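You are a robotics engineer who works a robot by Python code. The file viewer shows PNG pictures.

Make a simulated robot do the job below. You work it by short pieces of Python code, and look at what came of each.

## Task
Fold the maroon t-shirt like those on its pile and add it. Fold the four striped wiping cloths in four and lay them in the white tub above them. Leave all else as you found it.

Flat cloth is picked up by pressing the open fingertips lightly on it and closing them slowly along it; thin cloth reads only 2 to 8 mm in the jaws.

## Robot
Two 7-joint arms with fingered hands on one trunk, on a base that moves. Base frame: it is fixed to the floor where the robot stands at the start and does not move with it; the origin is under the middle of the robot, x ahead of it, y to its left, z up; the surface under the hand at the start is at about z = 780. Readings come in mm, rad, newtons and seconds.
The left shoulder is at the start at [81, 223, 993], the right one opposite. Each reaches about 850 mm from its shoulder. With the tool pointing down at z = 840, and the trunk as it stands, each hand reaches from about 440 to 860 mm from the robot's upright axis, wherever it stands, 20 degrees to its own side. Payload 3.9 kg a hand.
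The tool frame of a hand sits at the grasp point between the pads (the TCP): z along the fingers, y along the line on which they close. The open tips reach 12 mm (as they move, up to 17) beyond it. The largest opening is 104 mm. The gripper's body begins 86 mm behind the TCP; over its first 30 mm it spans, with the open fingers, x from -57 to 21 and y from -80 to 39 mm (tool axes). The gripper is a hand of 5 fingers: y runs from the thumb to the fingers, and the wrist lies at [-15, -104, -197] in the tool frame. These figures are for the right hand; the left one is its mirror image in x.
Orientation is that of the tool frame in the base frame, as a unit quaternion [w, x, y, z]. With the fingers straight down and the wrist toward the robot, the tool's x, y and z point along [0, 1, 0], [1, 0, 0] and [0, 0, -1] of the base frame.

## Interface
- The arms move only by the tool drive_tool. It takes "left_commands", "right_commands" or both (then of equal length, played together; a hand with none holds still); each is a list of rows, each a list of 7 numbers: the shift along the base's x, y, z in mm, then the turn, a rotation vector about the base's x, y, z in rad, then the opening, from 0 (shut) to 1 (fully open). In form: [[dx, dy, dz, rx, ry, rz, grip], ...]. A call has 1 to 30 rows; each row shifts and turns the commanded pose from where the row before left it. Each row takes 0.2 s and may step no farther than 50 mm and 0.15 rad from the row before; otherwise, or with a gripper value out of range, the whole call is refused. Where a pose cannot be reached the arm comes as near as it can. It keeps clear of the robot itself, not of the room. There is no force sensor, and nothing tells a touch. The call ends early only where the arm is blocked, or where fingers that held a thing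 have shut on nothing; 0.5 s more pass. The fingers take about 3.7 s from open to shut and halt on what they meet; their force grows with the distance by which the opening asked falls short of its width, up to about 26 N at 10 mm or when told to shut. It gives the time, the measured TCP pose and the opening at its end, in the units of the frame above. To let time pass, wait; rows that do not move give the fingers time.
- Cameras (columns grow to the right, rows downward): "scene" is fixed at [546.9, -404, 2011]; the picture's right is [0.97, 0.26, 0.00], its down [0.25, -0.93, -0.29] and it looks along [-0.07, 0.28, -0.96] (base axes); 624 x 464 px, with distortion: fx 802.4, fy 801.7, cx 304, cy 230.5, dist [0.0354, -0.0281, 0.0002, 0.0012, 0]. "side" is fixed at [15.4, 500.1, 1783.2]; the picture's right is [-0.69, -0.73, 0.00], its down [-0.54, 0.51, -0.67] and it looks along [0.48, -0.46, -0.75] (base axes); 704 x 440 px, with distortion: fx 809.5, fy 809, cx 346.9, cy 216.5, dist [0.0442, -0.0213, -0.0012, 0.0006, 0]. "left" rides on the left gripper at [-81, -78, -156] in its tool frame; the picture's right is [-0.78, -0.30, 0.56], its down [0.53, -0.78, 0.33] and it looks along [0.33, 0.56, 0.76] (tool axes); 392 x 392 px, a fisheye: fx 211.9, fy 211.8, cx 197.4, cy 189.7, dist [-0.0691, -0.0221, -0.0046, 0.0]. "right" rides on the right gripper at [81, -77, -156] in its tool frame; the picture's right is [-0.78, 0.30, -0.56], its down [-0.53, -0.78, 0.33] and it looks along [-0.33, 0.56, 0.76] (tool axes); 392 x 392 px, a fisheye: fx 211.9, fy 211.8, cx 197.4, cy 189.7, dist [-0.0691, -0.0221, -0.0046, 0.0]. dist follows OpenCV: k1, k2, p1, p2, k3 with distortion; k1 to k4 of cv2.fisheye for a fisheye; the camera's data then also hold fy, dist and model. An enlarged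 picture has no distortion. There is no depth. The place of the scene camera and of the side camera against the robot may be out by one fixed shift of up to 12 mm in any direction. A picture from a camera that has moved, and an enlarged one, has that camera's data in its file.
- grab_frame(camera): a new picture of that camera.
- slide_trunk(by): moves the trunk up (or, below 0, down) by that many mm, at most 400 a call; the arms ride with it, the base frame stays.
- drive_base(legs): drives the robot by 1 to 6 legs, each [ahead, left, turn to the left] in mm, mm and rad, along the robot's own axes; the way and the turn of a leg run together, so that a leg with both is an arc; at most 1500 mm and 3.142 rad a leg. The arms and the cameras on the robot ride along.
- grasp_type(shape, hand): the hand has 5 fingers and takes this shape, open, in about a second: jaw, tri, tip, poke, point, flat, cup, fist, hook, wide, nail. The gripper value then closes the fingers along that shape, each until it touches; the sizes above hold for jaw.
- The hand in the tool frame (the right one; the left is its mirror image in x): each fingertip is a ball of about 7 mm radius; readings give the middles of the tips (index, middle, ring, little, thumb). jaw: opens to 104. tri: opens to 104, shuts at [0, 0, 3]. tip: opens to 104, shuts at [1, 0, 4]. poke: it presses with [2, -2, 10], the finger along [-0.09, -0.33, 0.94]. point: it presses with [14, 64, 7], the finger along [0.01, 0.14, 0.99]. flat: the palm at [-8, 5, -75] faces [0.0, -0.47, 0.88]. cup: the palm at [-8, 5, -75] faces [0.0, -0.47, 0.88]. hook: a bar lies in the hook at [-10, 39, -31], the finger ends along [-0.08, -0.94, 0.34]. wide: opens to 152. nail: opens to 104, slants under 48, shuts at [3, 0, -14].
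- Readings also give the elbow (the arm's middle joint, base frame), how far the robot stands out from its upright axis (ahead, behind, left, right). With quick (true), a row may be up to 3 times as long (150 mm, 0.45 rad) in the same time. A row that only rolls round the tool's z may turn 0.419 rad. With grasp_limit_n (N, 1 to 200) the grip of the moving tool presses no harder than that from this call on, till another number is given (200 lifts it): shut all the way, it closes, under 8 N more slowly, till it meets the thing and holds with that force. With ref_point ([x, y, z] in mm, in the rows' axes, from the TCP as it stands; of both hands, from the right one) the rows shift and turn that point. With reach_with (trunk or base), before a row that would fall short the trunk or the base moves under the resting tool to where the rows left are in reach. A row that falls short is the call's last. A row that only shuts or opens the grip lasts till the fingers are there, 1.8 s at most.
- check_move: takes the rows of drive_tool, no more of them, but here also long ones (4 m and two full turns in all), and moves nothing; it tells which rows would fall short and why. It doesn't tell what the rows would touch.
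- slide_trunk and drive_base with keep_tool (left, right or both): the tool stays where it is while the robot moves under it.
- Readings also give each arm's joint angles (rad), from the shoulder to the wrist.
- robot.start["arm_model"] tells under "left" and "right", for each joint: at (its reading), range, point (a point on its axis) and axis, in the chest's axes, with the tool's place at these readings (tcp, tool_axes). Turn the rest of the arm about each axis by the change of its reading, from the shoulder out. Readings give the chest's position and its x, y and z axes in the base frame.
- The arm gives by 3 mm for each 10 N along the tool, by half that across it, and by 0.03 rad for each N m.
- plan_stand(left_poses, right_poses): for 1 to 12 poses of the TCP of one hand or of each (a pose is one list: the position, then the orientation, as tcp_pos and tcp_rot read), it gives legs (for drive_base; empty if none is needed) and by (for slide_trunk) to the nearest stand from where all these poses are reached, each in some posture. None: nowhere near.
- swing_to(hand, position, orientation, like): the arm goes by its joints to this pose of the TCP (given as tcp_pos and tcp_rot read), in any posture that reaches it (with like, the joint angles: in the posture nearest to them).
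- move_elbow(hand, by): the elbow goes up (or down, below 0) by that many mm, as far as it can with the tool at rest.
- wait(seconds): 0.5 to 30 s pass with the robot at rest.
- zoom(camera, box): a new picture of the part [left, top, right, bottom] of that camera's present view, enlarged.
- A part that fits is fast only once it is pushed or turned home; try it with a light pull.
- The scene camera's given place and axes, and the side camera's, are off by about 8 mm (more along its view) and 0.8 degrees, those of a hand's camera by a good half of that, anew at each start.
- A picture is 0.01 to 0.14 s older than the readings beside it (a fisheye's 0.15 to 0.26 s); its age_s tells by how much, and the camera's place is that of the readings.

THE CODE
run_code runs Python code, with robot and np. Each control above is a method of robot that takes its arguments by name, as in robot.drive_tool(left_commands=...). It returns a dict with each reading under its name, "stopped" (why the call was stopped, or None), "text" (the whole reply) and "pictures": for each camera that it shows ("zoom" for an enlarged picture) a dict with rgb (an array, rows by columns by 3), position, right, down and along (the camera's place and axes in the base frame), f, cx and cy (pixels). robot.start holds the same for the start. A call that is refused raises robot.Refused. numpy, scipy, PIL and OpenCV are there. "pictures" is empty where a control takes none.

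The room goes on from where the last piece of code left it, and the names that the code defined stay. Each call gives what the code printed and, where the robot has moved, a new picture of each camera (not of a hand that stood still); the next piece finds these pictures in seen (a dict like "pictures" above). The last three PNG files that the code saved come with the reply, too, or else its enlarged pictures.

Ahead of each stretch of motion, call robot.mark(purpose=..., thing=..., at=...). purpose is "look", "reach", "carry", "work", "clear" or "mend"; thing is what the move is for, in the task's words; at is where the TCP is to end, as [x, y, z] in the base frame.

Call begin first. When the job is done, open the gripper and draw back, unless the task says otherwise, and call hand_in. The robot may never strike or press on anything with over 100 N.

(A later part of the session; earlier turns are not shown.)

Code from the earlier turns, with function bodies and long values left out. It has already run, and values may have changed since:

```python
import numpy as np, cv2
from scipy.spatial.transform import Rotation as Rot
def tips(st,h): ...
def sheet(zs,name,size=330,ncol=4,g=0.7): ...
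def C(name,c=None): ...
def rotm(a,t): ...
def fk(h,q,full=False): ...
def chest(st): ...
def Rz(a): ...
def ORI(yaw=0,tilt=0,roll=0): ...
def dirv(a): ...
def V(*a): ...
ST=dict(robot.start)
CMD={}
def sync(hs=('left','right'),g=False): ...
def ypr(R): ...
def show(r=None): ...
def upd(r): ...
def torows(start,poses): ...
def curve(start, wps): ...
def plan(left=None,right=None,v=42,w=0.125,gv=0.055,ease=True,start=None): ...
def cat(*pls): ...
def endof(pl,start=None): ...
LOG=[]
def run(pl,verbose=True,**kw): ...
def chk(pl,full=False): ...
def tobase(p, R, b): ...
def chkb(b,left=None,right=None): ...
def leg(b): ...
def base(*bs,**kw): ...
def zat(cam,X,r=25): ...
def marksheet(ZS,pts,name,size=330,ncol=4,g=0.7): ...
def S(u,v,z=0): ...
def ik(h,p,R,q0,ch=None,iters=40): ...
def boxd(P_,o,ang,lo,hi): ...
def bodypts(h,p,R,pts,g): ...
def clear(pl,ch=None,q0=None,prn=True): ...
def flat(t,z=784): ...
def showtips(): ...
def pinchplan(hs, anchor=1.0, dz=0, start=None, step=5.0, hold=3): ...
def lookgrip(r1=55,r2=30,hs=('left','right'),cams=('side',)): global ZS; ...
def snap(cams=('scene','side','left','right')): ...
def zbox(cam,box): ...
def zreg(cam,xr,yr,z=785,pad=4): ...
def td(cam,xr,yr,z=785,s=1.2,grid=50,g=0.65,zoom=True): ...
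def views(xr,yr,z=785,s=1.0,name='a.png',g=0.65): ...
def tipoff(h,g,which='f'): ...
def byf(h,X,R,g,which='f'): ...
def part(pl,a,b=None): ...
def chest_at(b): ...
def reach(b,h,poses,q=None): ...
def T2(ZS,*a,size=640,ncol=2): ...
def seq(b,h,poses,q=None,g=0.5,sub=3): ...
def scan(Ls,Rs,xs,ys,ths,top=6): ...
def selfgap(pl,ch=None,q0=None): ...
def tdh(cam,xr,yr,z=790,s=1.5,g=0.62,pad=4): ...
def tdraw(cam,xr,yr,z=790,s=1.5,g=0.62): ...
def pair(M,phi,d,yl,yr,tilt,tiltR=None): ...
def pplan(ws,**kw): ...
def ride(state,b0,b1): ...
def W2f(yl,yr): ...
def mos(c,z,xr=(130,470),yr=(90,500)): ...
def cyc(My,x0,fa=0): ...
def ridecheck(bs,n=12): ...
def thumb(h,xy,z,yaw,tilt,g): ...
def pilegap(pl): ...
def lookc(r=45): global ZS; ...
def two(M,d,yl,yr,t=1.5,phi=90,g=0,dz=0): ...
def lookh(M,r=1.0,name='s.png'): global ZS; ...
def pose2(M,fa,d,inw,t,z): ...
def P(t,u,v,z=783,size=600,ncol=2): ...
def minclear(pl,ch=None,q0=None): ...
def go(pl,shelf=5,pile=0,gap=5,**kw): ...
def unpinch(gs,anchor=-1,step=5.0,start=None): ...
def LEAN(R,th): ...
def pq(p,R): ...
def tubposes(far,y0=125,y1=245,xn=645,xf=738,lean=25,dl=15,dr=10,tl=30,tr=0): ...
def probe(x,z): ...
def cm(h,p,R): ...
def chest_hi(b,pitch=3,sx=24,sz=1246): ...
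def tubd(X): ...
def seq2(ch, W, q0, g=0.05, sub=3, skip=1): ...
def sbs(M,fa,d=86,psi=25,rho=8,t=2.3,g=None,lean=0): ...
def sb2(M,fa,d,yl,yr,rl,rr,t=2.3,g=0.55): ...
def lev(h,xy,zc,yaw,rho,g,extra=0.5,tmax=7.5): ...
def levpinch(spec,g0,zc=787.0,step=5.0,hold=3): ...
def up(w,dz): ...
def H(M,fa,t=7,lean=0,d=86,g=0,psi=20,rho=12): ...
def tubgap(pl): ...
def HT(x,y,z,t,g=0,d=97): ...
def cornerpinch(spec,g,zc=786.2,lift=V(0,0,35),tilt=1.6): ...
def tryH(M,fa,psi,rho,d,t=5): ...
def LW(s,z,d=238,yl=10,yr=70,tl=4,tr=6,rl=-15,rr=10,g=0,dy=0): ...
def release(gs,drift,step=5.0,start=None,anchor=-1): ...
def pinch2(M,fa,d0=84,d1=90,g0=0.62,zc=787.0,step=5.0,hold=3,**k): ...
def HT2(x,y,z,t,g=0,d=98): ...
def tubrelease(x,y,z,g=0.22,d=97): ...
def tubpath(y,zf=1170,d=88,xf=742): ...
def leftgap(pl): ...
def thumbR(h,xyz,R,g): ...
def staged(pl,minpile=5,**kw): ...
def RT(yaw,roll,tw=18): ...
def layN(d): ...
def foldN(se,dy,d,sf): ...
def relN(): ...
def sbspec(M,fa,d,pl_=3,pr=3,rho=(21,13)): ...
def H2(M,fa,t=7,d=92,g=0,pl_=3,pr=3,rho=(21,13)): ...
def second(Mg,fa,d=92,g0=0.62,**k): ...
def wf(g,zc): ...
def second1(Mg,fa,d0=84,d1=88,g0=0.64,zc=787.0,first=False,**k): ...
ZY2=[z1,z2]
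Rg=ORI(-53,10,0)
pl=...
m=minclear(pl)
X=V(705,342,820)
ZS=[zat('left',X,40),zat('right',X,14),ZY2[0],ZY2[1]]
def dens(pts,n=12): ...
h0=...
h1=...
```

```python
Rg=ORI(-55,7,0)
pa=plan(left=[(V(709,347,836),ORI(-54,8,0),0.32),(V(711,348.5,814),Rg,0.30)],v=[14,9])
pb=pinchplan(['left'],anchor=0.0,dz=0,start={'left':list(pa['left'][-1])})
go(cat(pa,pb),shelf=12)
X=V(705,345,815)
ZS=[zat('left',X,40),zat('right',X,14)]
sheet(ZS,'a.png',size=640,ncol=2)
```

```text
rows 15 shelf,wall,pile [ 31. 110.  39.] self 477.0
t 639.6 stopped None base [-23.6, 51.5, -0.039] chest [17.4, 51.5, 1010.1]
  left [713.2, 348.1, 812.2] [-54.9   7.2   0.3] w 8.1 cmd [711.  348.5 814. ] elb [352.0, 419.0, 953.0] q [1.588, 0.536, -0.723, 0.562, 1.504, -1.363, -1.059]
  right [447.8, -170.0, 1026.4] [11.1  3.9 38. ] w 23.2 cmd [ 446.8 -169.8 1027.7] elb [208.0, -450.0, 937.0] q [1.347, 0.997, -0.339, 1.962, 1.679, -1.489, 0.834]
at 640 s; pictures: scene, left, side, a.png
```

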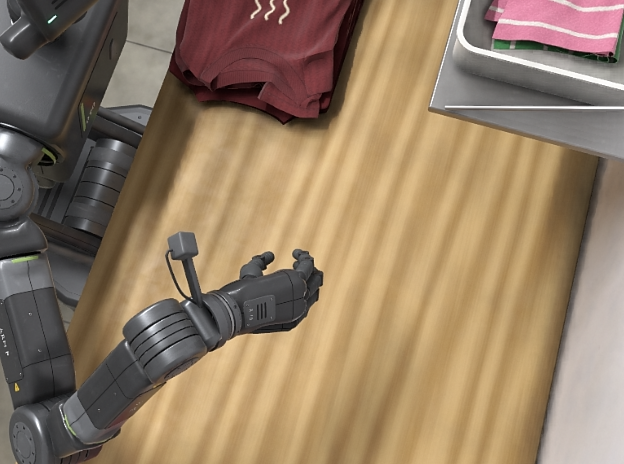

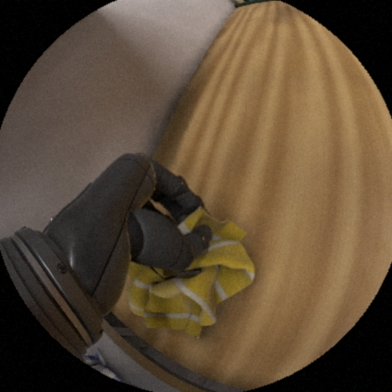

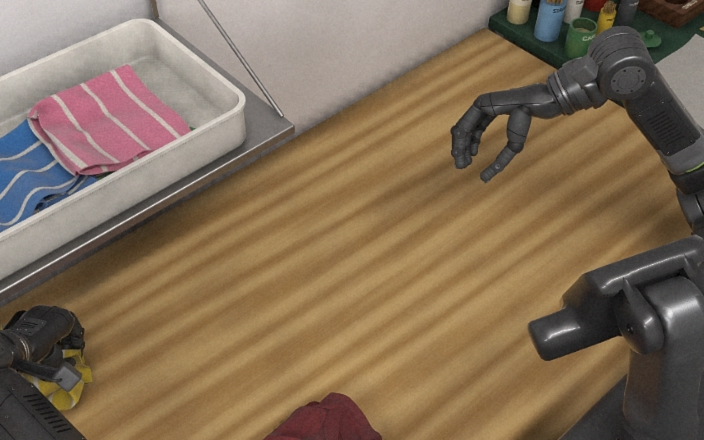

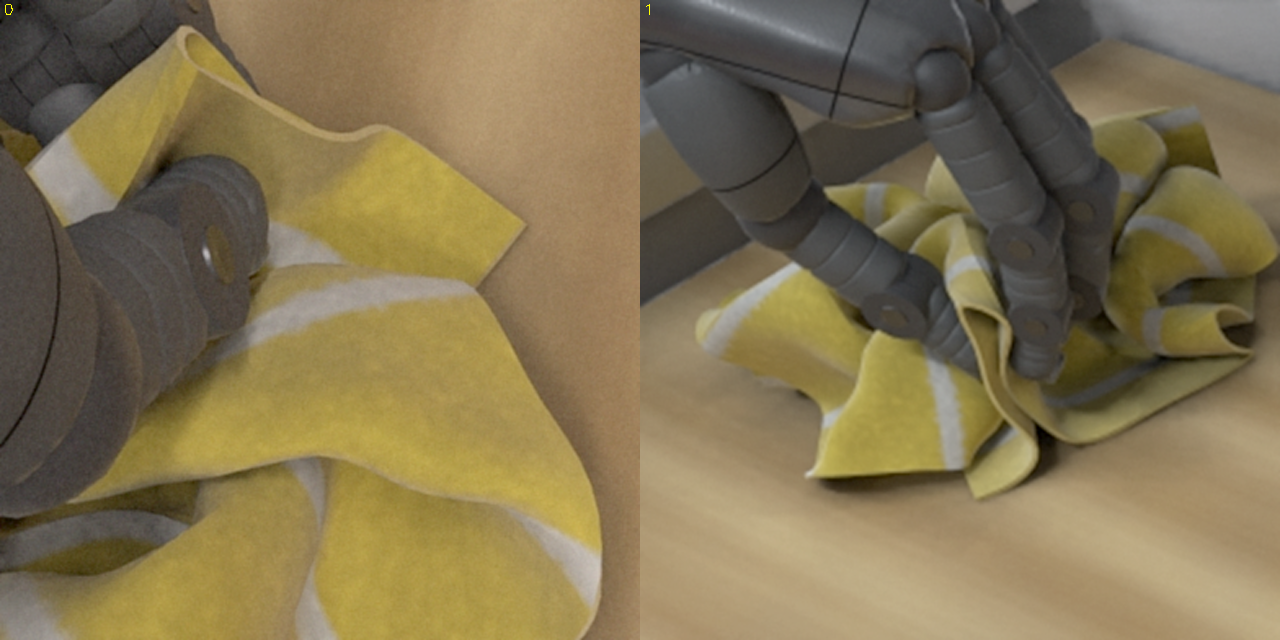

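```python
print(len(LOG), list(LOG[-1].keys())[:30])
def qR(q): return Rot.from_quat([q[1],q[2],q[3],q[0]]).as_matrix()
for i in range(len(LOG)-48,len(LOG)):
    r=LOG[i]
    try:
        k=[x for x in r if 'time' in x]
        print(i,round(r[k[0]]) if k else '',[(np.round(r[h+'_tcp_pos']).tolist(),ypr(qR(r[h+'_tcp_rot'])).round().tolist(),[round(r[x],1) for x in r if x.startswith(h) and ('width' in x or 'open' in x)],round(r[h+'_elbow'][2]) if h+'_elbow' in r else '') for h in('left','right')])
    except Exception as e: print(i,e); break
```

```text
154 ['stopped', 'text', 't', 'left_tcp_pos', 'left_tcp_rot', 'left_gripper_width', 'left_shape', 'left_fingertips', 'left_joint angles', 'left_elbow', 'right_tcp_pos', 'right_tcp_rot', 'right_gripper_width', 'right_shape', 'right_fingertips', 'right_joint angles', 'right_elbow', "left joints allow a turn about the tool's z of", 'trunk travel left (down, up)', 'robot x, y, heading', 'stands out', 'chest position', 'chest axes', 'pictures']
106  [([521.0, 343.0, 855.0], [3.0, 4.0, 4.0], [3.7], 957), ([436.0, -200.0, 1026.0], [3.0, 4.0, 35.0], [40.6], 946)]
107  [([492.0, -12.0, 1148.0], [3.0, 5.0, -0.0], [3.7], 1222), ([436.0, -200.0, 1026.0], [3.0, 4.0, 35.0], [40.6], 945)]
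108  [([492.0, -1.0, 1143.0], [-8.0, 0.0, -88.0], [3.4], 994), ([436.0, -201.0, 1026.0], [3.0, 4.0, 35.0], [40.6], 945)]
109  [([492.0, -0.0, 1143.0], [-8.0, -0.0, -88.0], [3.4], 994), ([488.0, -37.0, 1135.0], [-6.0, -20.0, 80.0], [5.6], 949)]
110  [([482.0, -6.0, 973.0], [0.0, 0.0, -60.0], [36.3], 986), ([471.0, -190.0, 1174.0], [20.0, -0.0, 45.0], [5.3], 1037)]
111  [([516.0, -101.0, 945.0], [-55.0, 0.0, -65.0], [36.9], 944), ([400.0, -158.0, 1168.0], [75.0, 0.0, 45.0], [5.3], 1118)]
112  [([444.0, -150.0, 928.0], [-48.0, 0.0, -66.0], [0.0], 920), ([399.0, -158.0, 1168.0], [75.0, 0.0, 45.0], [5.3], 1118)]
113  [([344.0, -120.0, 1088.0], [10.0, 4.0, -15.0], [0.0], 1253), ([462.0, -323.0, 1088.0], [71.0, 6.0, 12.0], [5.3], 1132)]
114  [([584.0, 15.0, 847.0], [18.0, 10.0, -15.0], [0.0], 1126), ([698.0, -184.0, 844.0], [73.0, 15.0, -18.0], [5.3], 1020)]
115  [([403.0, -100.0, 806.0], [22.0, 16.0, -15.0], [0.0], 1025), ([520.0, -301.0, 806.0], [96.0, 5.0, -18.0], [5.0], 1012)]
116  [([440.0, -85.0, 866.0], [-21.0, 5.0, -16.0], [49.0], 1028), ([512.0, -290.0, 865.0], [25.0, 5.0, -0.0], [49.0], 1037)]
117  [([544.0, -158.0, 794.0], [-78.0, 4.0, -15.0], [38.1], 969), ([474.0, -197.0, 794.0], [-50.0, 4.0, 15.0], [36.9], 1039)]
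118  [([546.0, -153.0, 829.0], [-78.0, 7.0, -15.0], [10.5], 985), ([472.0, -197.0, 829.0], [-49.0, 7.0, 15.0], [12.4], 1059)]
119  [([442.0, 69.0, 1038.0], [-20.0, 7.0, -15.0], [4.7], 1171), ([440.0, -16.0, 1038.0], [8.0, 7.0, 15.0], [7.8], 1154)]
120  [([443.0, 69.0, 1287.0], [-20.0, 7.0, -15.0], [1.2], 1322), ([441.0, -17.0, 1286.0], [8.0, 7.0, 15.0], [7.1], 1315)]
121  [([539.0, 250.0, 1288.0], [-14.0, 7.0, -15.0], [0.0], 1323), ([547.0, 164.0, 1287.0], [15.0, 7.0, 15.0], [7.1], 1315)]
122  [([581.0, 379.0, 1289.0], [-17.0, 6.0, -14.0], [0.0], 1299), ([578.0, 292.0, 1290.0], [8.0, 6.0, 14.0], [7.1], 1346)]
123  [([746.0, 378.0, 1175.0], [-17.0, 1.0, -14.0], [0.0], 1276), ([743.0, 291.0, 1175.0], [8.0, 1.0, 14.0], [7.1], 1293)]
124  [([692.0, 384.0, 1262.0], [-17.0, 5.0, -14.0], [26.4], 1302), ([688.0, 265.0, 1262.0], [10.0, 5.0, 14.0], [24.8], 1347)]
125  [([695.0, 373.0, 1234.0], [-11.0, 4.0, -14.0], [42.5], 1292), ([684.0, 242.0, 1242.0], [4.0, 15.0, 20.0], [36.9], 1324)]
126  [([555.0, 329.0, 1262.0], [5.0, 5.0, -5.0], [29.4], 1330), ([560.0, -22.0, 1275.0], [10.0, 4.0, 35.0], [31.6], 1282)]
127  [([463.0, 144.0, 1264.0], [-2.0, 5.0, -5.0], [29.4], 1330), ([429.0, -204.0, 1275.0], [3.0, 4.0, 35.0], [31.6], 1282)]
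128  [([463.0, 147.0, 1014.0], [-2.0, 5.0, -5.0], [29.4], 1018), ([429.0, -202.0, 1026.0], [3.0, 4.0, 35.0], [31.6], 970)]
129  [([481.0, 140.0, 953.0], [-8.0, 5.0, -3.0], [30.1], 1002), ([430.0, -202.0, 1025.0], [3.0, 4.0, 35.0], [31.6], 969)]
130  [([652.0, 91.0, 847.0], [-50.0, 4.0, 2.0], [7.4], 953), ([430.0, -202.0, 1025.0], [3.0, 4.0, 35.0], [31.6], 970)]
131  [([488.0, -0.0, 1065.0], [-10.0, 2.0, -67.0], [7.4], 916), ([430.0, -202.0, 1025.0], [3.0, 4.0, 35.0], [31.6], 970)]
132  [([489.0, 0.0, 1065.0], [-9.0, 2.0, -68.0], [7.4], 993), ([430.0, -202.0, 1025.0], [3.0, 4.0, 35.0], [31.6], 969)]
133  [([488.0, 1.0, 1065.0], [-9.0, 2.0, -68.0], [7.4], 993), ([483.0, -33.0, 1059.0], [-10.0, -20.0, 82.0], [6.2], 922)]
134  [([501.0, -6.0, 973.0], [-10.0, -0.0, -60.0], [35.6], 965), ([442.0, -176.0, 1170.0], [35.0, -18.0, 68.0], [5.6], 1027)]
135  [([457.0, -105.0, 962.0], [24.0, -0.0, -62.0], [2.8], 960), ([441.0, -176.0, 1170.0], [35.0, -18.0, 68.0], [5.6], 1026)]
136  [([336.0, -120.0, 1088.0], [14.0, 4.0, -18.0], [1.6], 1247), ([458.0, -330.0, 1088.0], [22.0, 4.0, 38.0], [5.6], 1010)]
137  [([574.0, 18.0, 844.0], [18.0, 8.0, -15.0], [1.6], 1124), ([697.0, -194.0, 844.0], [14.0, 9.0, 25.0], [5.3], 924)]
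138  [([395.0, -94.0, 806.0], [22.0, 15.0, -15.0], [1.6], 1043), ([518.0, -305.0, 806.0], [26.0, 16.0, 22.0], [5.3], 917)]
139  [([442.0, -81.0, 866.0], [-18.0, 5.0, -17.0], [48.4], 1033), ([496.0, -296.0, 866.0], [-5.0, 5.0, 16.0], [48.7], 958)]
140  [([532.0, -165.0, 796.0], [-64.0, 6.0, -22.0], [31.3], 961), ([451.0, -210.0, 794.0], [-58.0, 5.0, 15.0], [31.9], 947)]
141  [([531.0, -162.0, 830.0], [-63.0, 7.0, -22.0], [7.4], 977), ([451.0, -208.0, 830.0], [-57.0, 7.0, 15.0], [5.6], 991)]
142  [([529.0, -164.0, 816.0], [-78.0, 3.0, -15.0], [63.9], 980), ([456.0, -205.0, 816.0], [-51.0, 3.0, 15.0], [63.5], 988)]
143  [([529.0, -164.0, 816.0], [-78.0, 3.0, -15.0], [63.9], 980), ([447.0, -187.0, 816.0], [-53.0, 3.0, 15.0], [66.0], 1007)]
144  [([511.0, -126.0, 831.0], [-77.0, 7.0, -15.0], [10.5], 979), ([437.0, -171.0, 830.0], [-50.0, 7.0, 15.0], [8.4], 1014)]
145  [([442.0, 68.0, 1038.0], [-19.0, 7.0, -15.0], [10.5], 1157), ([440.0, -19.0, 1039.0], [8.0, 7.0, 15.0], [6.2], 1109)]
146  [([537.0, 206.0, 1289.0], [-18.0, 7.0, -15.0], [10.5], 1315), ([537.0, 119.0, 1289.0], [10.0, 7.0, 15.0], [6.2], 1294)]
147  [([747.0, 246.0, 1182.0], [-17.0, 1.0, -14.0], [10.2], 1279), ([744.0, 160.0, 1182.0], [8.0, 1.0, 14.0], [6.2], 1275)]
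148  [([702.0, 264.0, 1285.0], [-17.0, 5.0, -14.0], [23.2], 1319), ([698.0, 135.0, 1284.0], [10.0, 5.0, 14.0], [22.9], 1311)]
149  [([555.0, 384.0, 1268.0], [-5.0, 16.0, -4.0], [31.6], 1295), ([545.0, -30.0, 1277.0], [12.0, 4.0, 38.0], [23.2], 1229)]
150  [([463.0, 244.0, 1268.0], [-6.0, 16.0, -4.0], [31.6], 1295), ([448.0, -170.0, 1276.0], [11.0, 4.0, 38.0], [23.2], 1229)]
151  [([602.0, 303.0, 891.0], [-36.0, 14.0, -0.0], [33.8], 919), ([448.0, -170.0, 1027.0], [11.0, 4.0, 38.0], [23.2], 937)]
152  [([702.0, 342.0, 850.0], [-53.0, 10.0, 0.0], [35.6], 948), ([448.0, -170.0, 1027.0], [11.0, 4.0, 38.0], [23.2], 937)]
153  [([713.0, 348.0, 812.0], [-55.0, 7.0, 0.0], [8.1], 953), ([448.0, -170.0, 1026.0], [11.0, 4.0, 38.0], [23.2], 937)]
at 640 s; pictures: none, as the robot has not moved
```

```python
wl=[(V(690,335,848),ORI(-52,10,0),0),(V(615,280,882),ORI(-42,9,0),0),(V(535,185,945),ORI(-28,6,-5),0),(V(492,75,1040),ORI(-14,3,-25),0),(V(486,0,1110),ORI(-9,2,-70),0)]
pl=plan(left=wl,v=[18,32,36,36,34],w=0.125)
m=minclear(pl); print(m['left'].round().T, chk(pl)[:40], selfgap(pl).min())
```

```text
[[ 52.  40.  29.  18.  16.  25.  36.  52.  69.  72.  63.  52.  46.  45.  44.  44.  43.  43.  43.  43.  43.]
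 [117. 126. 139. 160. 187. 213. 235. 257. 277. 292. 305. 317. 327. 333. 334. 335. 336. 337. 337. 337. 337.]
 [ 39.  30.  21.  13.  12.  17.  22.  26.  30.  37.  44.  56.  68.  77.  73.  65.  54.  42.  27.   8.  -2.]] every row is in reach
left fingertips at 161.0
at 640 s; pictures: scene, side
```

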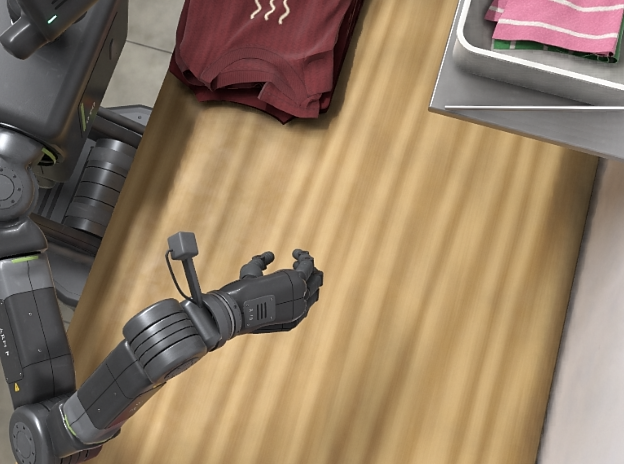

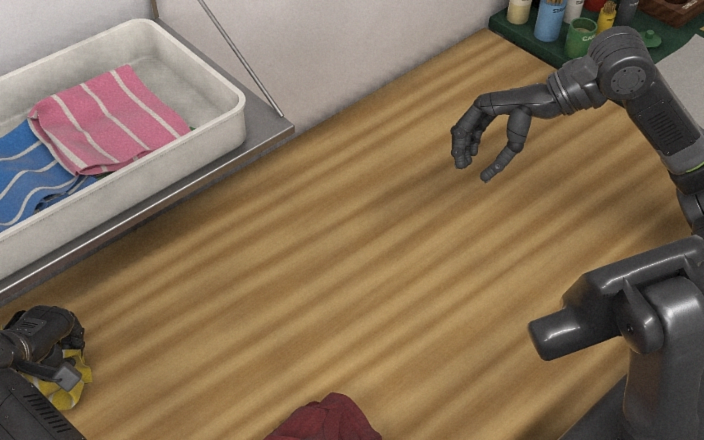

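```python
wl=[(V(690,335,846),ORI(-52,10,0),0),(V(612,278,872),ORI(-42,9,0),0),(V(533,185,940),ORI(-28,6,-5),0),(V(490,70,1050),ORI(-14,3,-25),0),(V(485,-2,1128),ORI(-9,2,-70),0)]
pl=plan(left=wl,v=[18,32,36,36,34],w=0.125)
m=minclear(pl); print(m['left'].round().T)
robot.mark(purpose='work',thing='yellow striped wiping cloth',at=[485,-2,1128])
staged(pl,minpile=5,shelf=12)
```

```text
[[ 52.  40.  31.  23.  24.  33.  42.  54.  69.  78.  71.  57.  48.  45.  45.  45.  45.  45.  45.  45.  45.  45.]
 [117. 126. 139. 160. 187. 213. 234. 256. 275. 291. 303. 314. 324. 331. 335. 336. 337. 338. 338. 338. 338. 338.]
 [ 39.  29.  19.  11.   9.  13.  17.  21.  25.  32.  38.  50.  63.  76.  85.  79.  72.  63.  52.  38.  21.  12.]]
rows 22 shelf,wall,pile [ 23. 117.   9.] self 167.0
t 645.0 stopped None base [-23.6, 51.5, -0.039] chest [17.2, 50.6, 1009.5]
  left [486.7, -2.0, 1125.6] [ -9.    2.  -69.7] w 6.2 cmd [ 485.   -2. 1128.] elb [366.0, 372.0, 929.0] q [1.52, 0.372, -0.525, 1.916, 1.19, -1.265, 1.555]
  right [447.8, -170.8, 1026.3] [11.1  3.9 38. ] w 23.2 cmd [ 446.8 -169.8 1027.7] elb [209.0, -450.0, 936.0] q [1.351, 0.995, -0.339, 1.96, 1.679, -1.491, 0.834]
at 645 s; pictures: scene, left, side
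```

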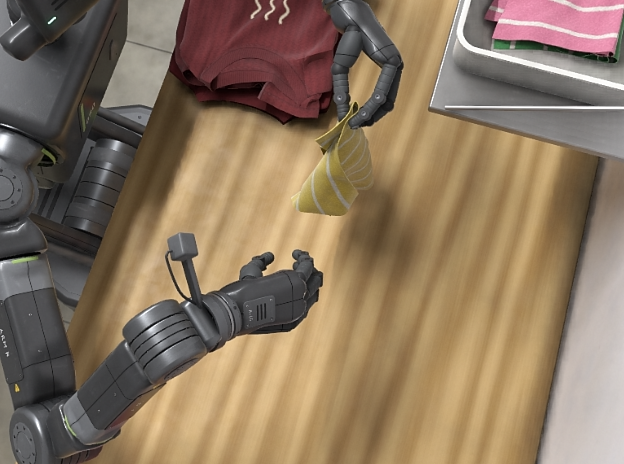

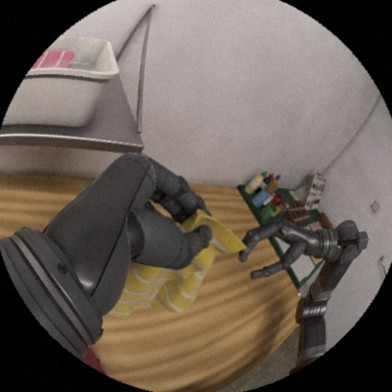

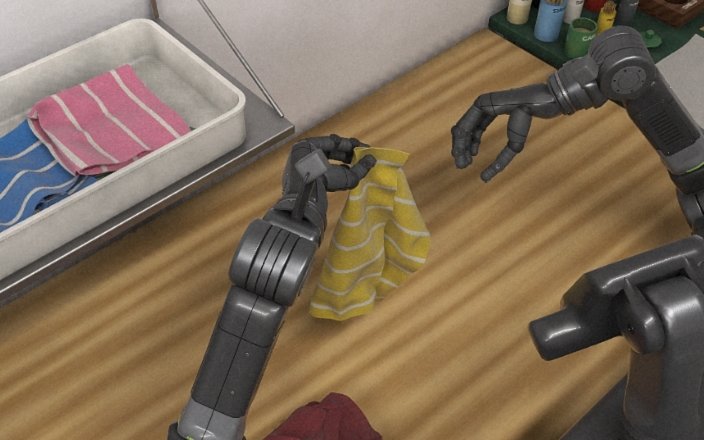

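```python
snap(('right',))
X=V(478,-25,1115)
ZS=[zat('left',X,45),zat('right',X,35),zat('side',X,40),zat('scene',X,40)]
sheet(ZS,'a.png',size=640,ncol=2)
```

```text
at 647 s; pictures: a.png
```

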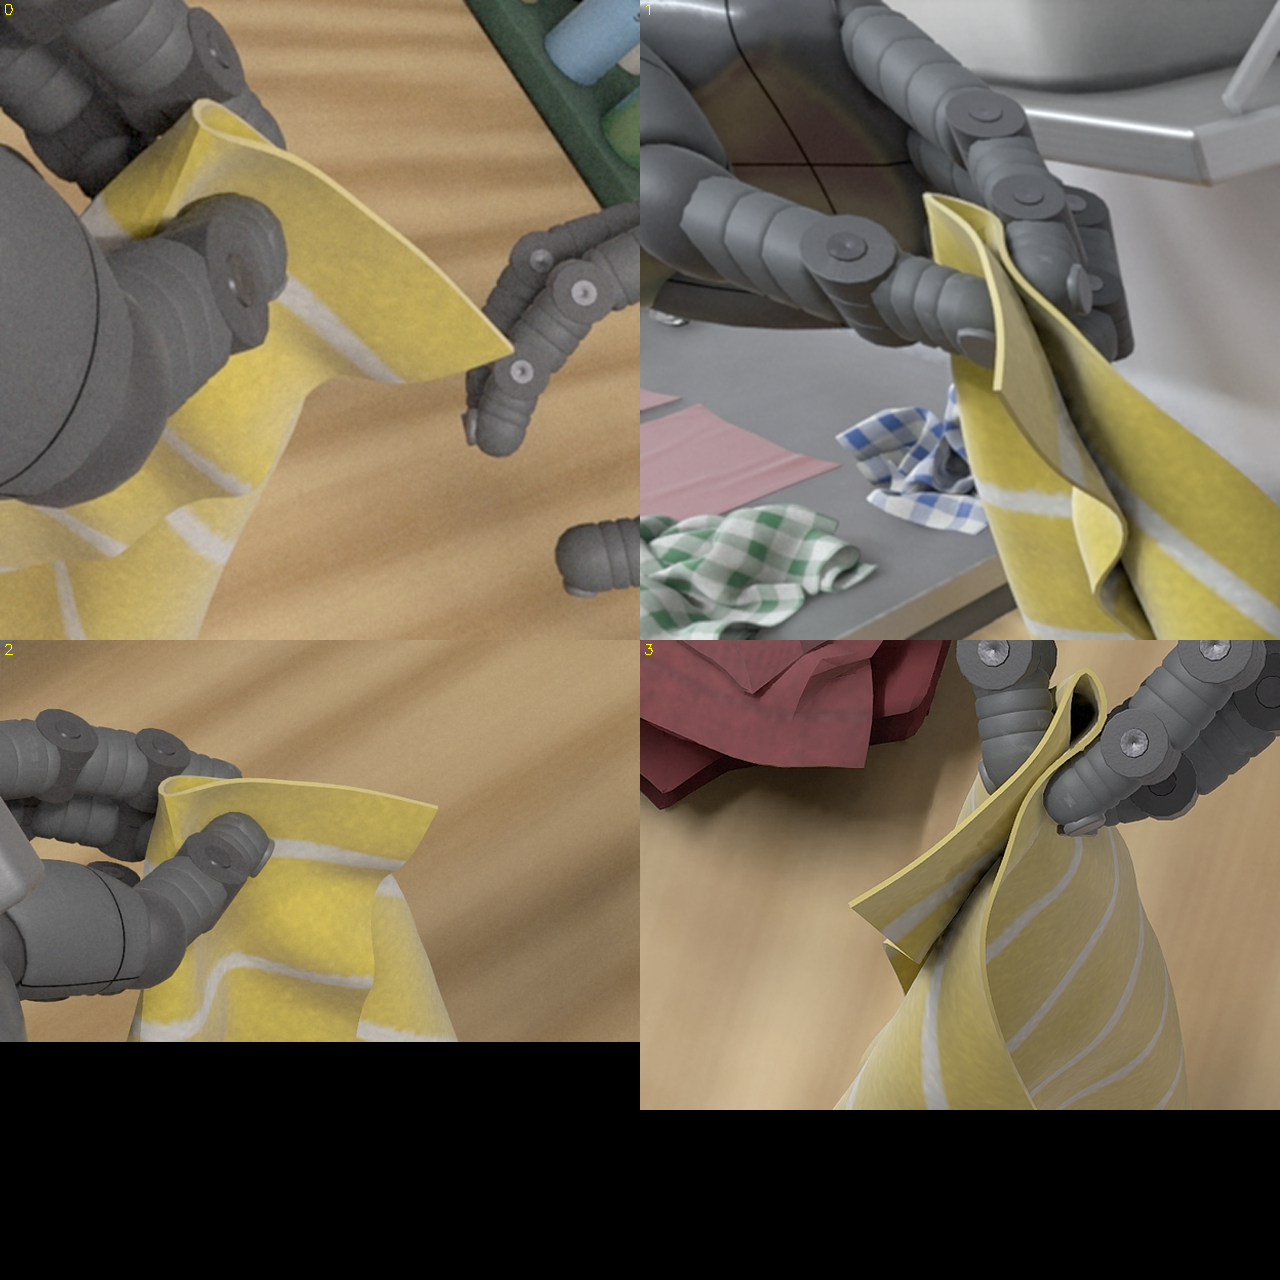

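```python
print('tip',T2(ZS,(0,514,348),(1,996,390),(2,437,806),(3,850,904)))
print('stripe end',T2(ZS,(0,392,381),(1,1072,482),(2,404,863),(3,893,936)))
print('crest',T2(ZS,(0,200,100),(1,928,196),(2,163,783),(3,1088,670)))
def match(ta,pa,tb,pb,n=6,tol=0.7):
    hb=dens(pb,n)
    for p in pa:
        res=[T2(ZS,(ta,*p),(tb,*q)) for q in hb]; e=np.array([r[1][0] for r in res])
        idx=[i for i in range(len(e)) if e[i]<tol and e[i]<=e[max(i-1,0)] and e[i]<=e[min(i+1,len(e)-1)]]
        print(p,[(hb[i].round().tolist(),res[i][0].tolist()) for i in idx])
print('top hem'); match(3,[(880,882),(920,852),(960,818),(1000,783),(1040,740)],2,[(437,806),(380,794),(320,784),(260,779),(200,777),(165,783)],n=10)
print('back hem'); match(3,[(1045,778),(1020,810),(1003,860),(990,900),(985,950),(995,1020),(1025,1095)],1,[(1000,235),(1010,270),(1060,320),(1120,368),(1200,440),(1279,505)],n=14)
print('flap side hem'); match(1,[(1015,415),(1040,450),(1095,500),(1122,530),(1115,565),(1095,592)],0,[(514,348),(460,370),(392,381),(330,378),(305,400),(280,445),(255,490),(200,500),(165,515)],n=10)
```

```text
tip (array([ 457.2,  -42.8, 1130.1]), [1.1, 0.3, 0.4, 0.8])
stripe end (array([ 464.3,  -39.3, 1108.8]), [1.7, 0.3, 0.5, 2.1])
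crest (array([ 493.8,   12. , 1147. ]), [0.5, 1.4, 0.9, 0.5])
top hem
(880, 882) [([408.0, 800.0], [462.7, -37.7, 1131.7])]
(920, 852) [([368.0, 792.0], [469.2, -30.5, 1134.6])]
(960, 818) [([326.0, 785.0], [475.5, -22.6, 1137.7])]
(1000, 783) [([278.0, 780.0], [482.1, -13.9, 1140.1])]
(1040, 740) [([230.0, 778.0], [488.0, -4.0, 1143.2])]
back hem
(1045, 778) [([1001.0, 238.0], [490.2, -11.3, 1142.2]), ([1001.0, 240.0], [490.2, -11.2, 1141.7]), ([1002.0, 242.0], [490.2, -11.0, 1141.3]), ([1004.0, 248.0], [490.2, -10.6, 1140.4]), ([1004.0, 250.0], [490.2, -10.4, 1139.9]), ([1005.0, 252.0], [490.2, -10.2, 1139.5]), ([1006.0, 258.0], [490.2, -9.8, 1138.5]), ([1007.0, 260.0], [490.1, -9.6, 1138.1]), ([1008.0, 262.0], [490.1, -9.4, 1137.6]), ([1009.0, 268.0], [490.1, -9.1, 1136.7]), ([1014.0, 274.0], [490.3, -8.7, 1135.5])]
(1020, 810) [([1024.0, 284.0], [486.9, -16.8, 1135.5])]
(1003, 860) [([1064.0, 323.0], [485.8, -25.9, 1129.9])]
(990, 900) [([1094.0, 347.0], [485.0, -33.8, 1126.9]), ([1099.0, 351.0], [485.3, -33.8, 1126.2])]
(985, 950) [([1143.0, 389.0], [486.3, -41.9, 1119.8])]
(995, 1020) [([1217.0, 454.0], [491.2, -51.0, 1105.8])]
(1025, 1095) []
flap side hem
(1015, 415) [([509.0, 350.0], [456.8, -45.8, 1126.8]), ([503.0, 352.0], [457.0, -45.0, 1126.4])]
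(1040, 450) [([471.0, 366.0], [458.2, -45.1, 1119.5]), ([465.0, 368.0], [458.4, -44.3, 1119.1])]
(1095, 500) [([433.0, 374.0], [461.5, -49.0, 1108.8])]
(1122, 530) [([392.0, 381.0], [464.4, -48.5, 1100.7]), ([386.0, 381.0], [464.9, -47.6, 1100.2]), ([380.0, 380.0], [465.4, -46.8, 1099.8]), ([373.0, 380.0], [465.8, -46.0, 1099.3]), ([367.0, 380.0], [466.3, -45.1, 1098.8]), ([361.0, 380.0], [466.8, -44.3, 1098.4]), ([355.0, 379.0], [467.3, -43.5, 1097.9]), ([349.0, 379.0], [467.8, -42.6, 1097.5]), ([342.0, 379.0], [468.3, -41.8, 1097.0]), ([336.0, 378.0], [468.7, -41.0, 1096.5]), ([328.0, 380.0], [469.2, -39.8, 1095.8])]
(1115, 565) [([292.0, 422.0], [466.3, -35.7, 1087.7])]
(1095, 592) [([265.0, 472.0], [461.6, -30.6, 1081.8])]
at 647 s; pictures: none, as the robot has not moved
```

```python
Pp=V(468.0,-32.0,1124)
def rp(ad,tw,ro=84): return rotm(dirv(ad),np.radians(tw))@ORI(ad-90,0,ro)
for ad,tw in((50,0),(56,0),(56,6),(64,4)):
    R=rp(ad,tw); n=V(0.73,-0.67,0.12)
    T=Pp-8*n
    pl=plan(right=[(V(435,-120,1085),rp(ad+12,tw,66),0.21),(T-dirv(49)*38+V(0,0,-2),R,0.21),(T,R,0.21)],v=[30,20,9])
    r=robot.check_move(right_commands=torows(CMD['right'],pl['right']))
    q=ST['right_joint angles']
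    for p,R_,g in pl['right']: q,ep,er,pts=ik('right',p,R_,q)
    print(ad,tw,len(pl['right']),r['text'][:230].replace('\n',' '),np.round(q,2),selfgap(pl).min())
print([ (np.round(j['range'],2).tolist()) for j in robot.start['arm_model']['right']['joints']] if 'joints' in robot.start['arm_model']['right'] else robot.start['arm_model']['right'].keys())
```

```text
50 0 16 right hand would fall short: row 11 (row 11: joint 4 at its end (1 is at the shoulder); short by 14.0 mm and 0.087 rad; another posture of the arm reaches the last pose; with reach_with the robot looks for a place from which the r [ 1.59  0.58 -0.74  2.44  0.48 -1.7   2.5 ] 13.0
56 0 15 every row is in reach right fingertips at the last pose, as now bent (base frame): [[481.0, -33.0, 1127.0], [481.0, -35.0, 1110.0], [478.0, -40.0, 1095.0], [472.0, -52.0, 1080.0], [450.0, -14.0, 1121.0]] [ 1.52  0.63 -0.65  2.43  0.58 -1.55  2.42] 11.0
56 6 16 every row is in reach right fingertips at the last pose, as now bent (base frame): [[481.0, -33.0, 1125.0], [480.0, -35.0, 1108.0], [475.0, -38.0, 1093.0], [468.0, -50.0, 1078.0], [449.0, -14.0, 1123.0]] [ 1.57  0.64 -0.67  2.41  0.67 -1.58  2.52] 11.0
64 4 15 every row is in reach right fingertips at the last pose, as now bent (base frame): [[482.0, -31.0, 1126.0], [481.0, -32.0, 1109.0], [478.0, -37.0, 1094.0], [472.0, -49.0, 1079.0], [448.0, -16.0, 1123.0]] [ 1.47  0.69 -0.57  2.38  0.77 -1.39  2.36] 9.0
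dict_keys(['at', 'range', 'point', 'axis', 'slides', 'tcp', 'tool_axes'])
at 647 s; pictures: scene, side
```

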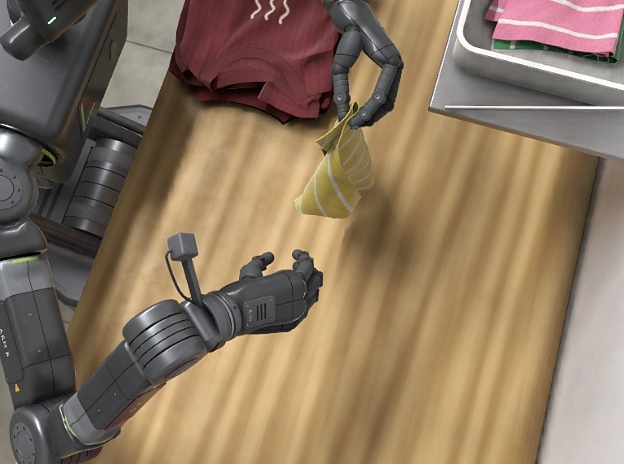

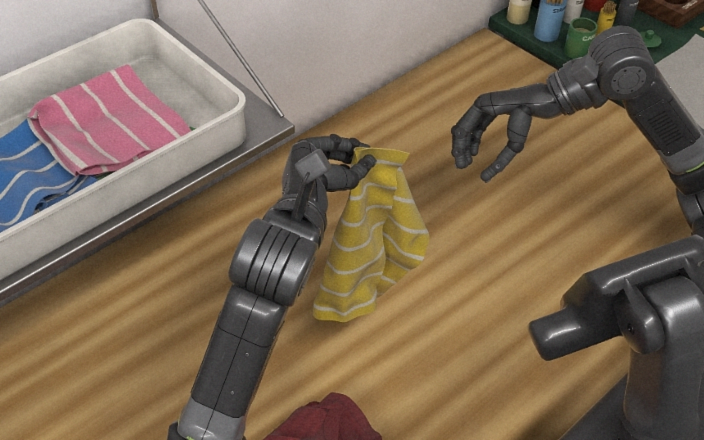

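```python
ad,tw=61,3
R=rp(ad,tw); n=V(0.73,-0.67,0.12); T=Pp-8*n-dirv(49)*1.5
robot.mark(purpose='reach',thing='yellow striped wiping cloth',at=T.round().tolist())
pl=plan(right=[(V(437,-120,1085),rp(ad+12,tw,66),0.21),(T-dirv(49)*34+V(0,0,-1),R,0.21)],v=[30,18])
go(pl)
X=V(465,-35,1120)
ZS=[zat('left',X,50),zat('right',X,50),zat('side',X,40),zat('scene',X,40)]
sheet(ZS,'a.png',size=640,ncol=2); print(ST['right_fingertips'])
```

```text
rows 11 shelf,wall,pile [143. 366. 295.] self 42.0
t 649.5 stopped None base [-23.6, 51.5, -0.039] chest [17.2, 51.1, 1009.5]
  left [486.8, -1.5, 1125.5] [ -9.    2.  -69.7] w 6.2 cmd [ 485.   -2. 1128.] elb [366.0, 372.0, 929.0] q [1.52, 0.372, -0.525, 1.915, 1.19, -1.265, 1.555]
  right [440.3, -54.6, 1120.7] [-28.9  -3.1  84. ] w 23.2 cmd [ 438.9  -53.4 1122. ] elb [272.0, -399.0, 929.0] q [1.438, 0.757, -0.471, 2.477, 0.81, -1.456, 2.384]
[[5.9, 17.6, 4.2], [-10.3, 19.6, 4.3], [-27.6, 19.0, 0.1], [-43.3, 21.4, -12.2], [-0.7, -18.9, 3.2]]
at 650 s; pictures: scene, right, side, a.png
```

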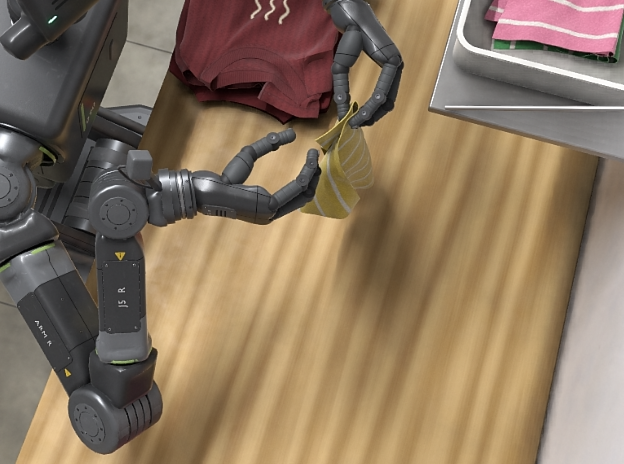

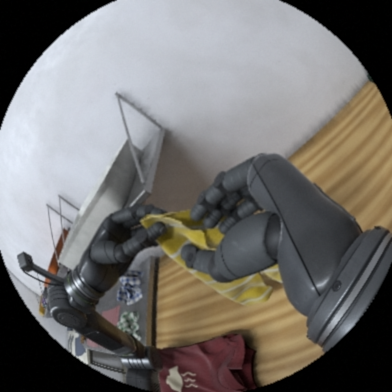

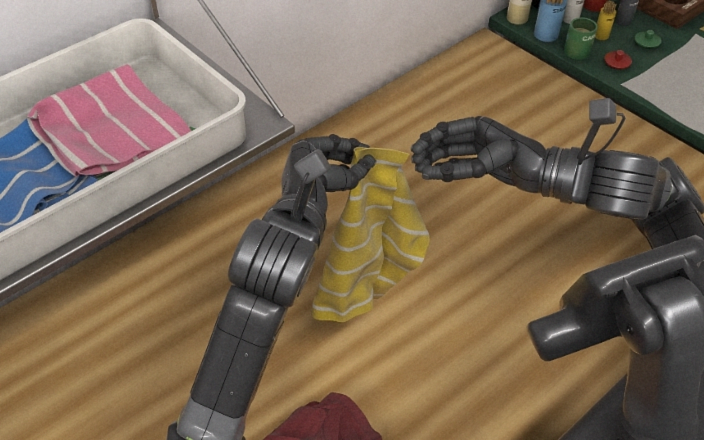

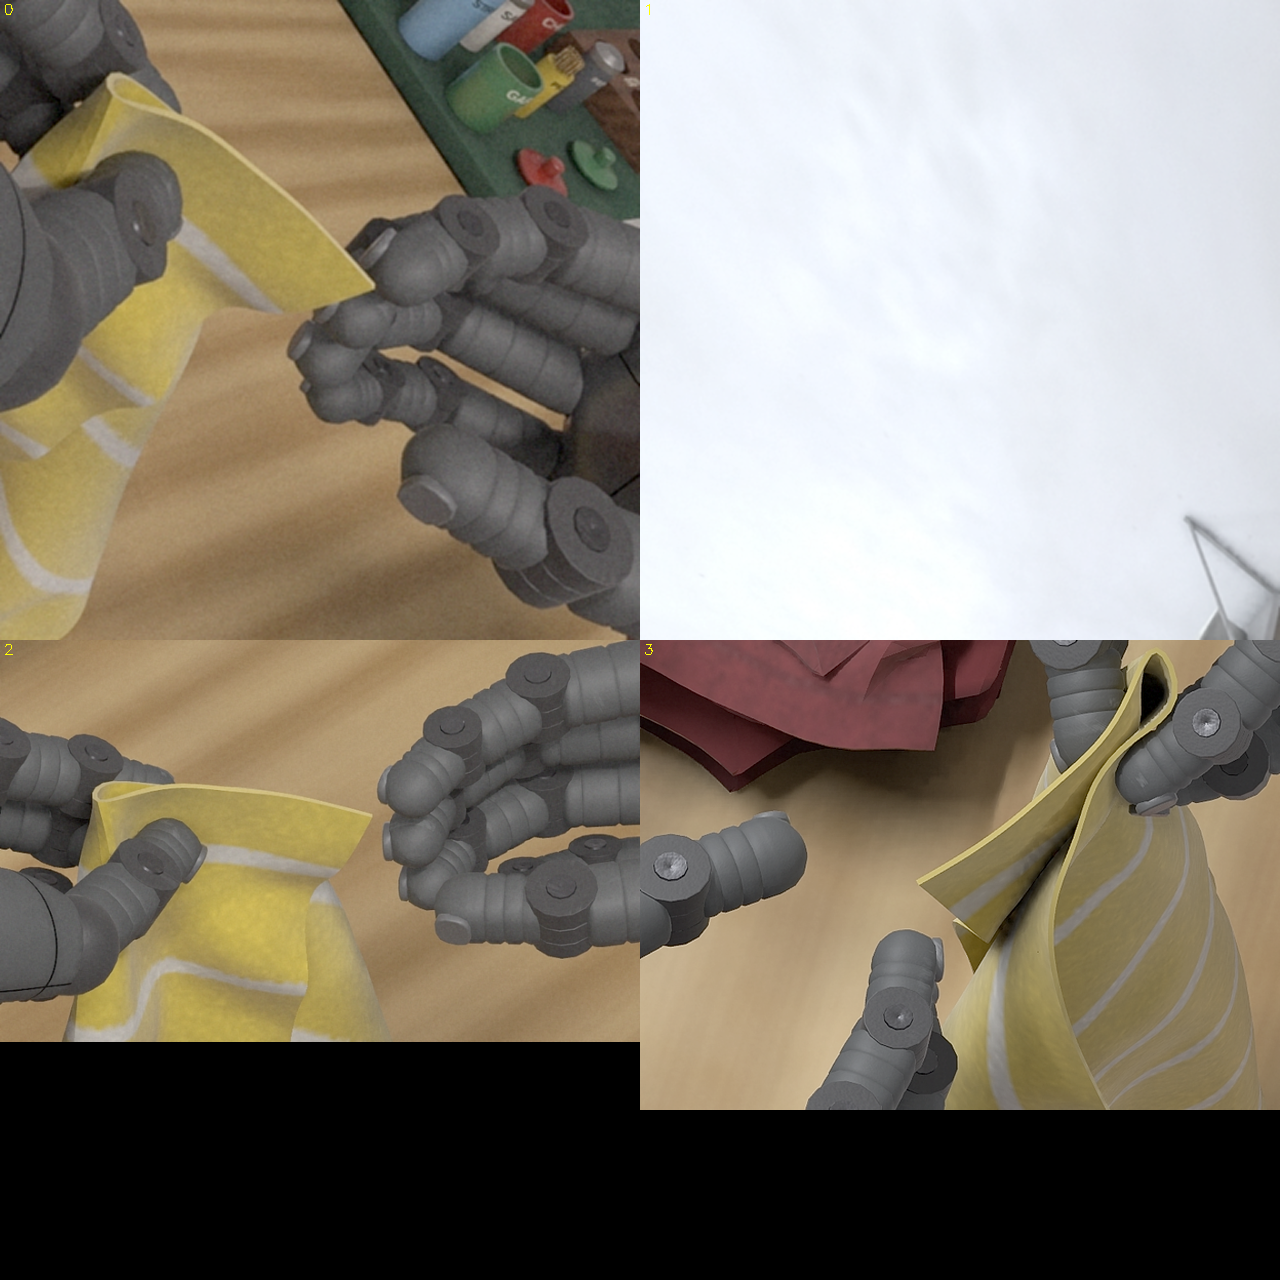

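```python
pa=plan(right=[(T+n*0.5+V(0,0,1),R,0.21)],v=9)
pb=pinchplan(['right'],anchor=-0.8,start={'right':list(pa['right'][-1])})
go(cat(pa,pb))
snap(('left',))
X=V(468,-30,1120)
ZS=[zat('left',X,50),zat('right',X,50),zat('side',X,40),zat('scene',X,40)]
sheet(ZS,'a.png',size=640,ncol=2)
```

```text
rows 13 shelf,wall,pile [110. 382. 281.] self 10.0
t 652.7 stopped None base [-23.6, 51.5, -0.039] chest [17.3, 51.3, 1009.5]
  left [487.0, -1.2, 1125.4] [ -9.    2.  -69.7] w 6.2 cmd [ 485.   -2. 1128.] elb [366.0, 372.0, 929.0] q [1.52, 0.372, -0.525, 1.916, 1.19, -1.265, 1.555]
  right [468.8, -32.3, 1122.3] [-28.9  -3.1  83.9] w 0.0 cmd [ 467.8  -31.6 1124.1] elb [293.0, -375.0, 928.0] q [1.466, 0.663, -0.557, 2.386, 0.716, -1.443, 2.358]
at 654 s; pictures: scene, right, side, a.png
```

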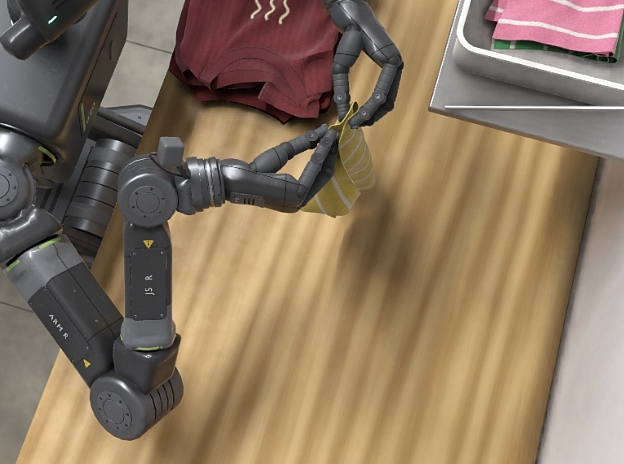

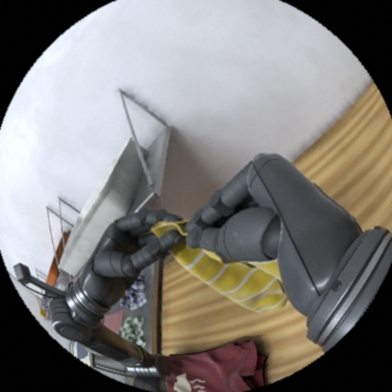

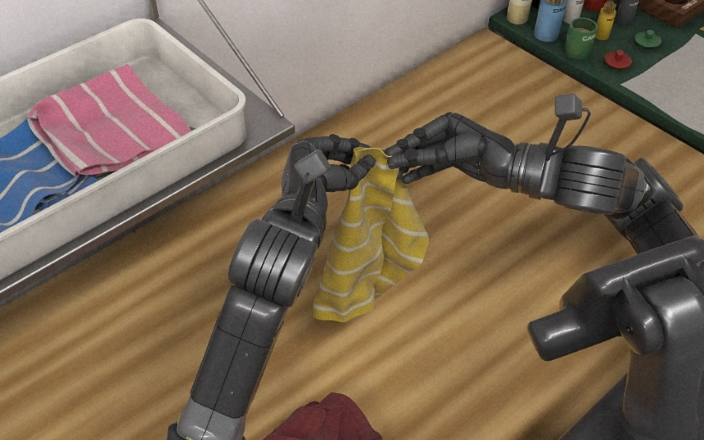

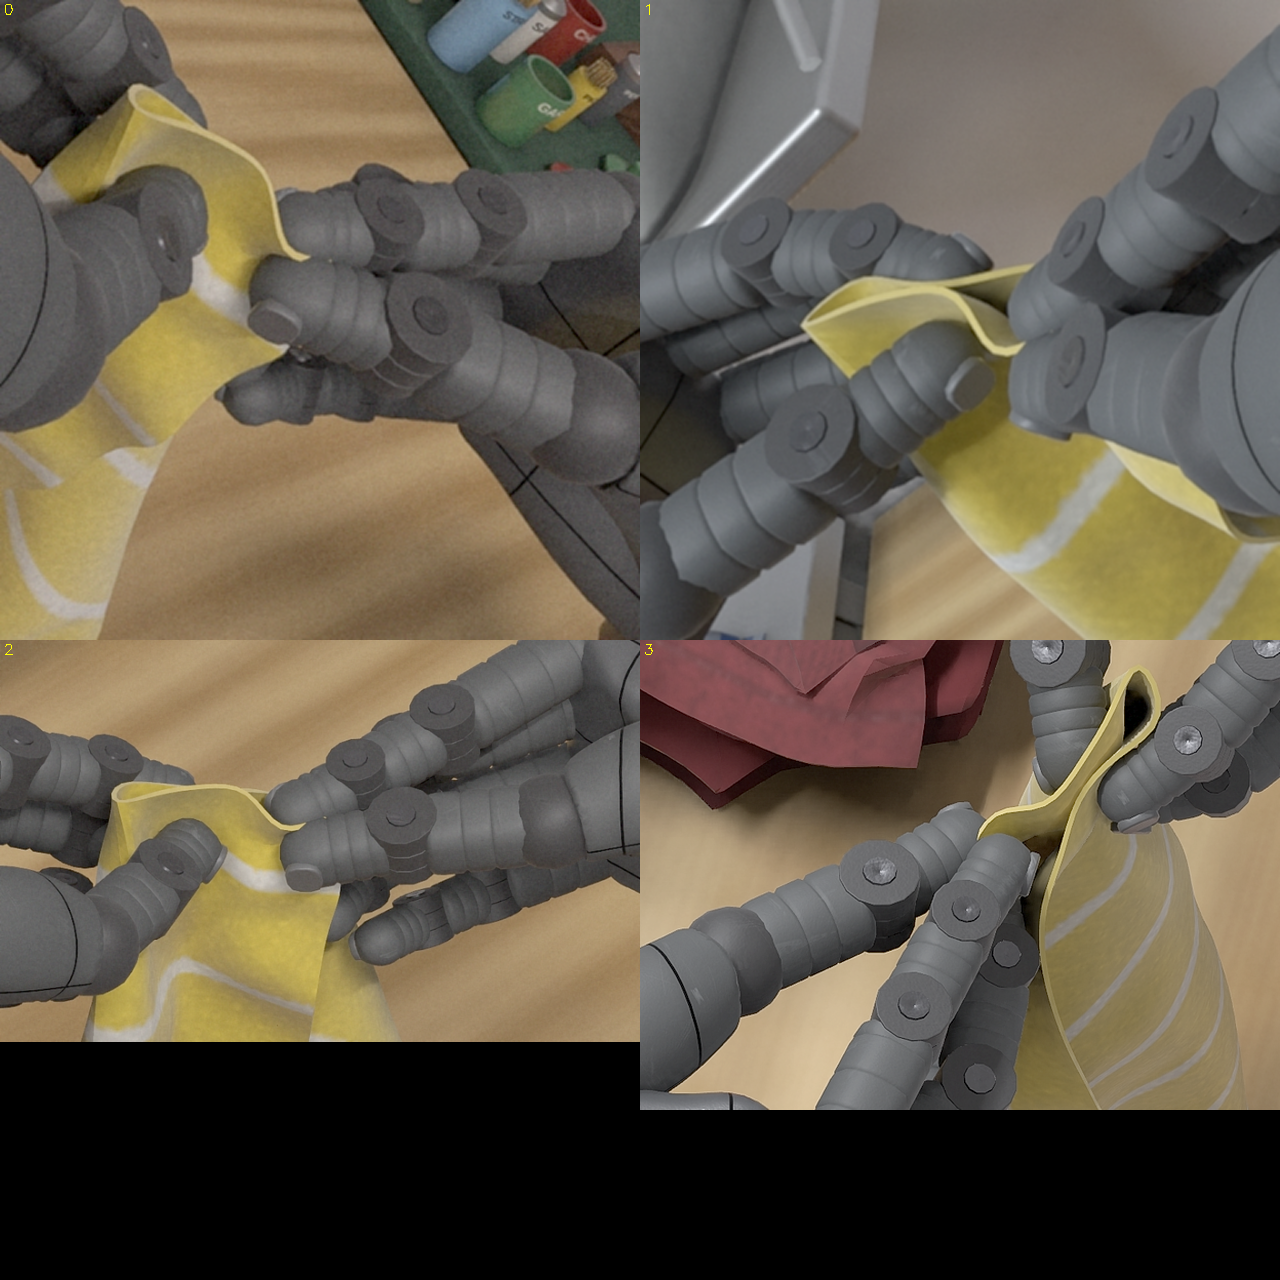

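```python
print(ST['right_fingertips'])
p1=release({'left':0.25},V(0,0,0),anchor=0)
p1['right']=[tuple(CMD['right'])]*len(p1['left'])
e=endof(p1)
wl=[(V(492,28,1124),ORI(-9,2,-68),0.3),(V(500,35,1060),ORI(-10,0,-62),0.3),(V(500,-5,978),ORI(-10,0,-60),0.28)]
wr=[(V(464,-48,1130),rp(63,3),0),(V(452,-115,1160),rp(92,11,77),0),(V(440,-175,1172),RT(35,68),0)]
p2=plan(left=wl,right=wr,start=e,v=[16,30,30],w=0.12)
pl=cat(p1,p2)
m=minclear(pl); print(m['left'].round().T, selfgap(pl).round(), chk(pl)[:100])
```

```text
[[6.0, 4.1, 3.9], [-10.1, 1.0, 5.1], [-26.5, -0.1, 1.0], [-42.5, 1.6, -11.5], [0.0, -6.0, 4.9]]
[[ 44.  43.  42.  41.  40.  39.  37.  34.  31.  30.  28.  32.  33.  38.  46.  57.  69.  82.  89.]
 [337. 336. 335. 334. 333. 332. 330. 327. 324. 321. 319. 318. 317. 317. 317. 317. 316. 316. 316.]
 [ 16.  16.  16.  16.  16.  16.  16.  16.  17.  13.   6.  -1.  -8. -17. -25. -34. -42. -51. -55.]] [  9.   9.   8.   8.   8.   8.  22.  48.  65.  87. 112. 135. 157. 175. 191. 204. 216. 227. 231.] every row is in reach
left fingertips at the last pose, as now bent (base frame): [[512.0, -13.0, 97
at 654 s; pictures: scene, side
```

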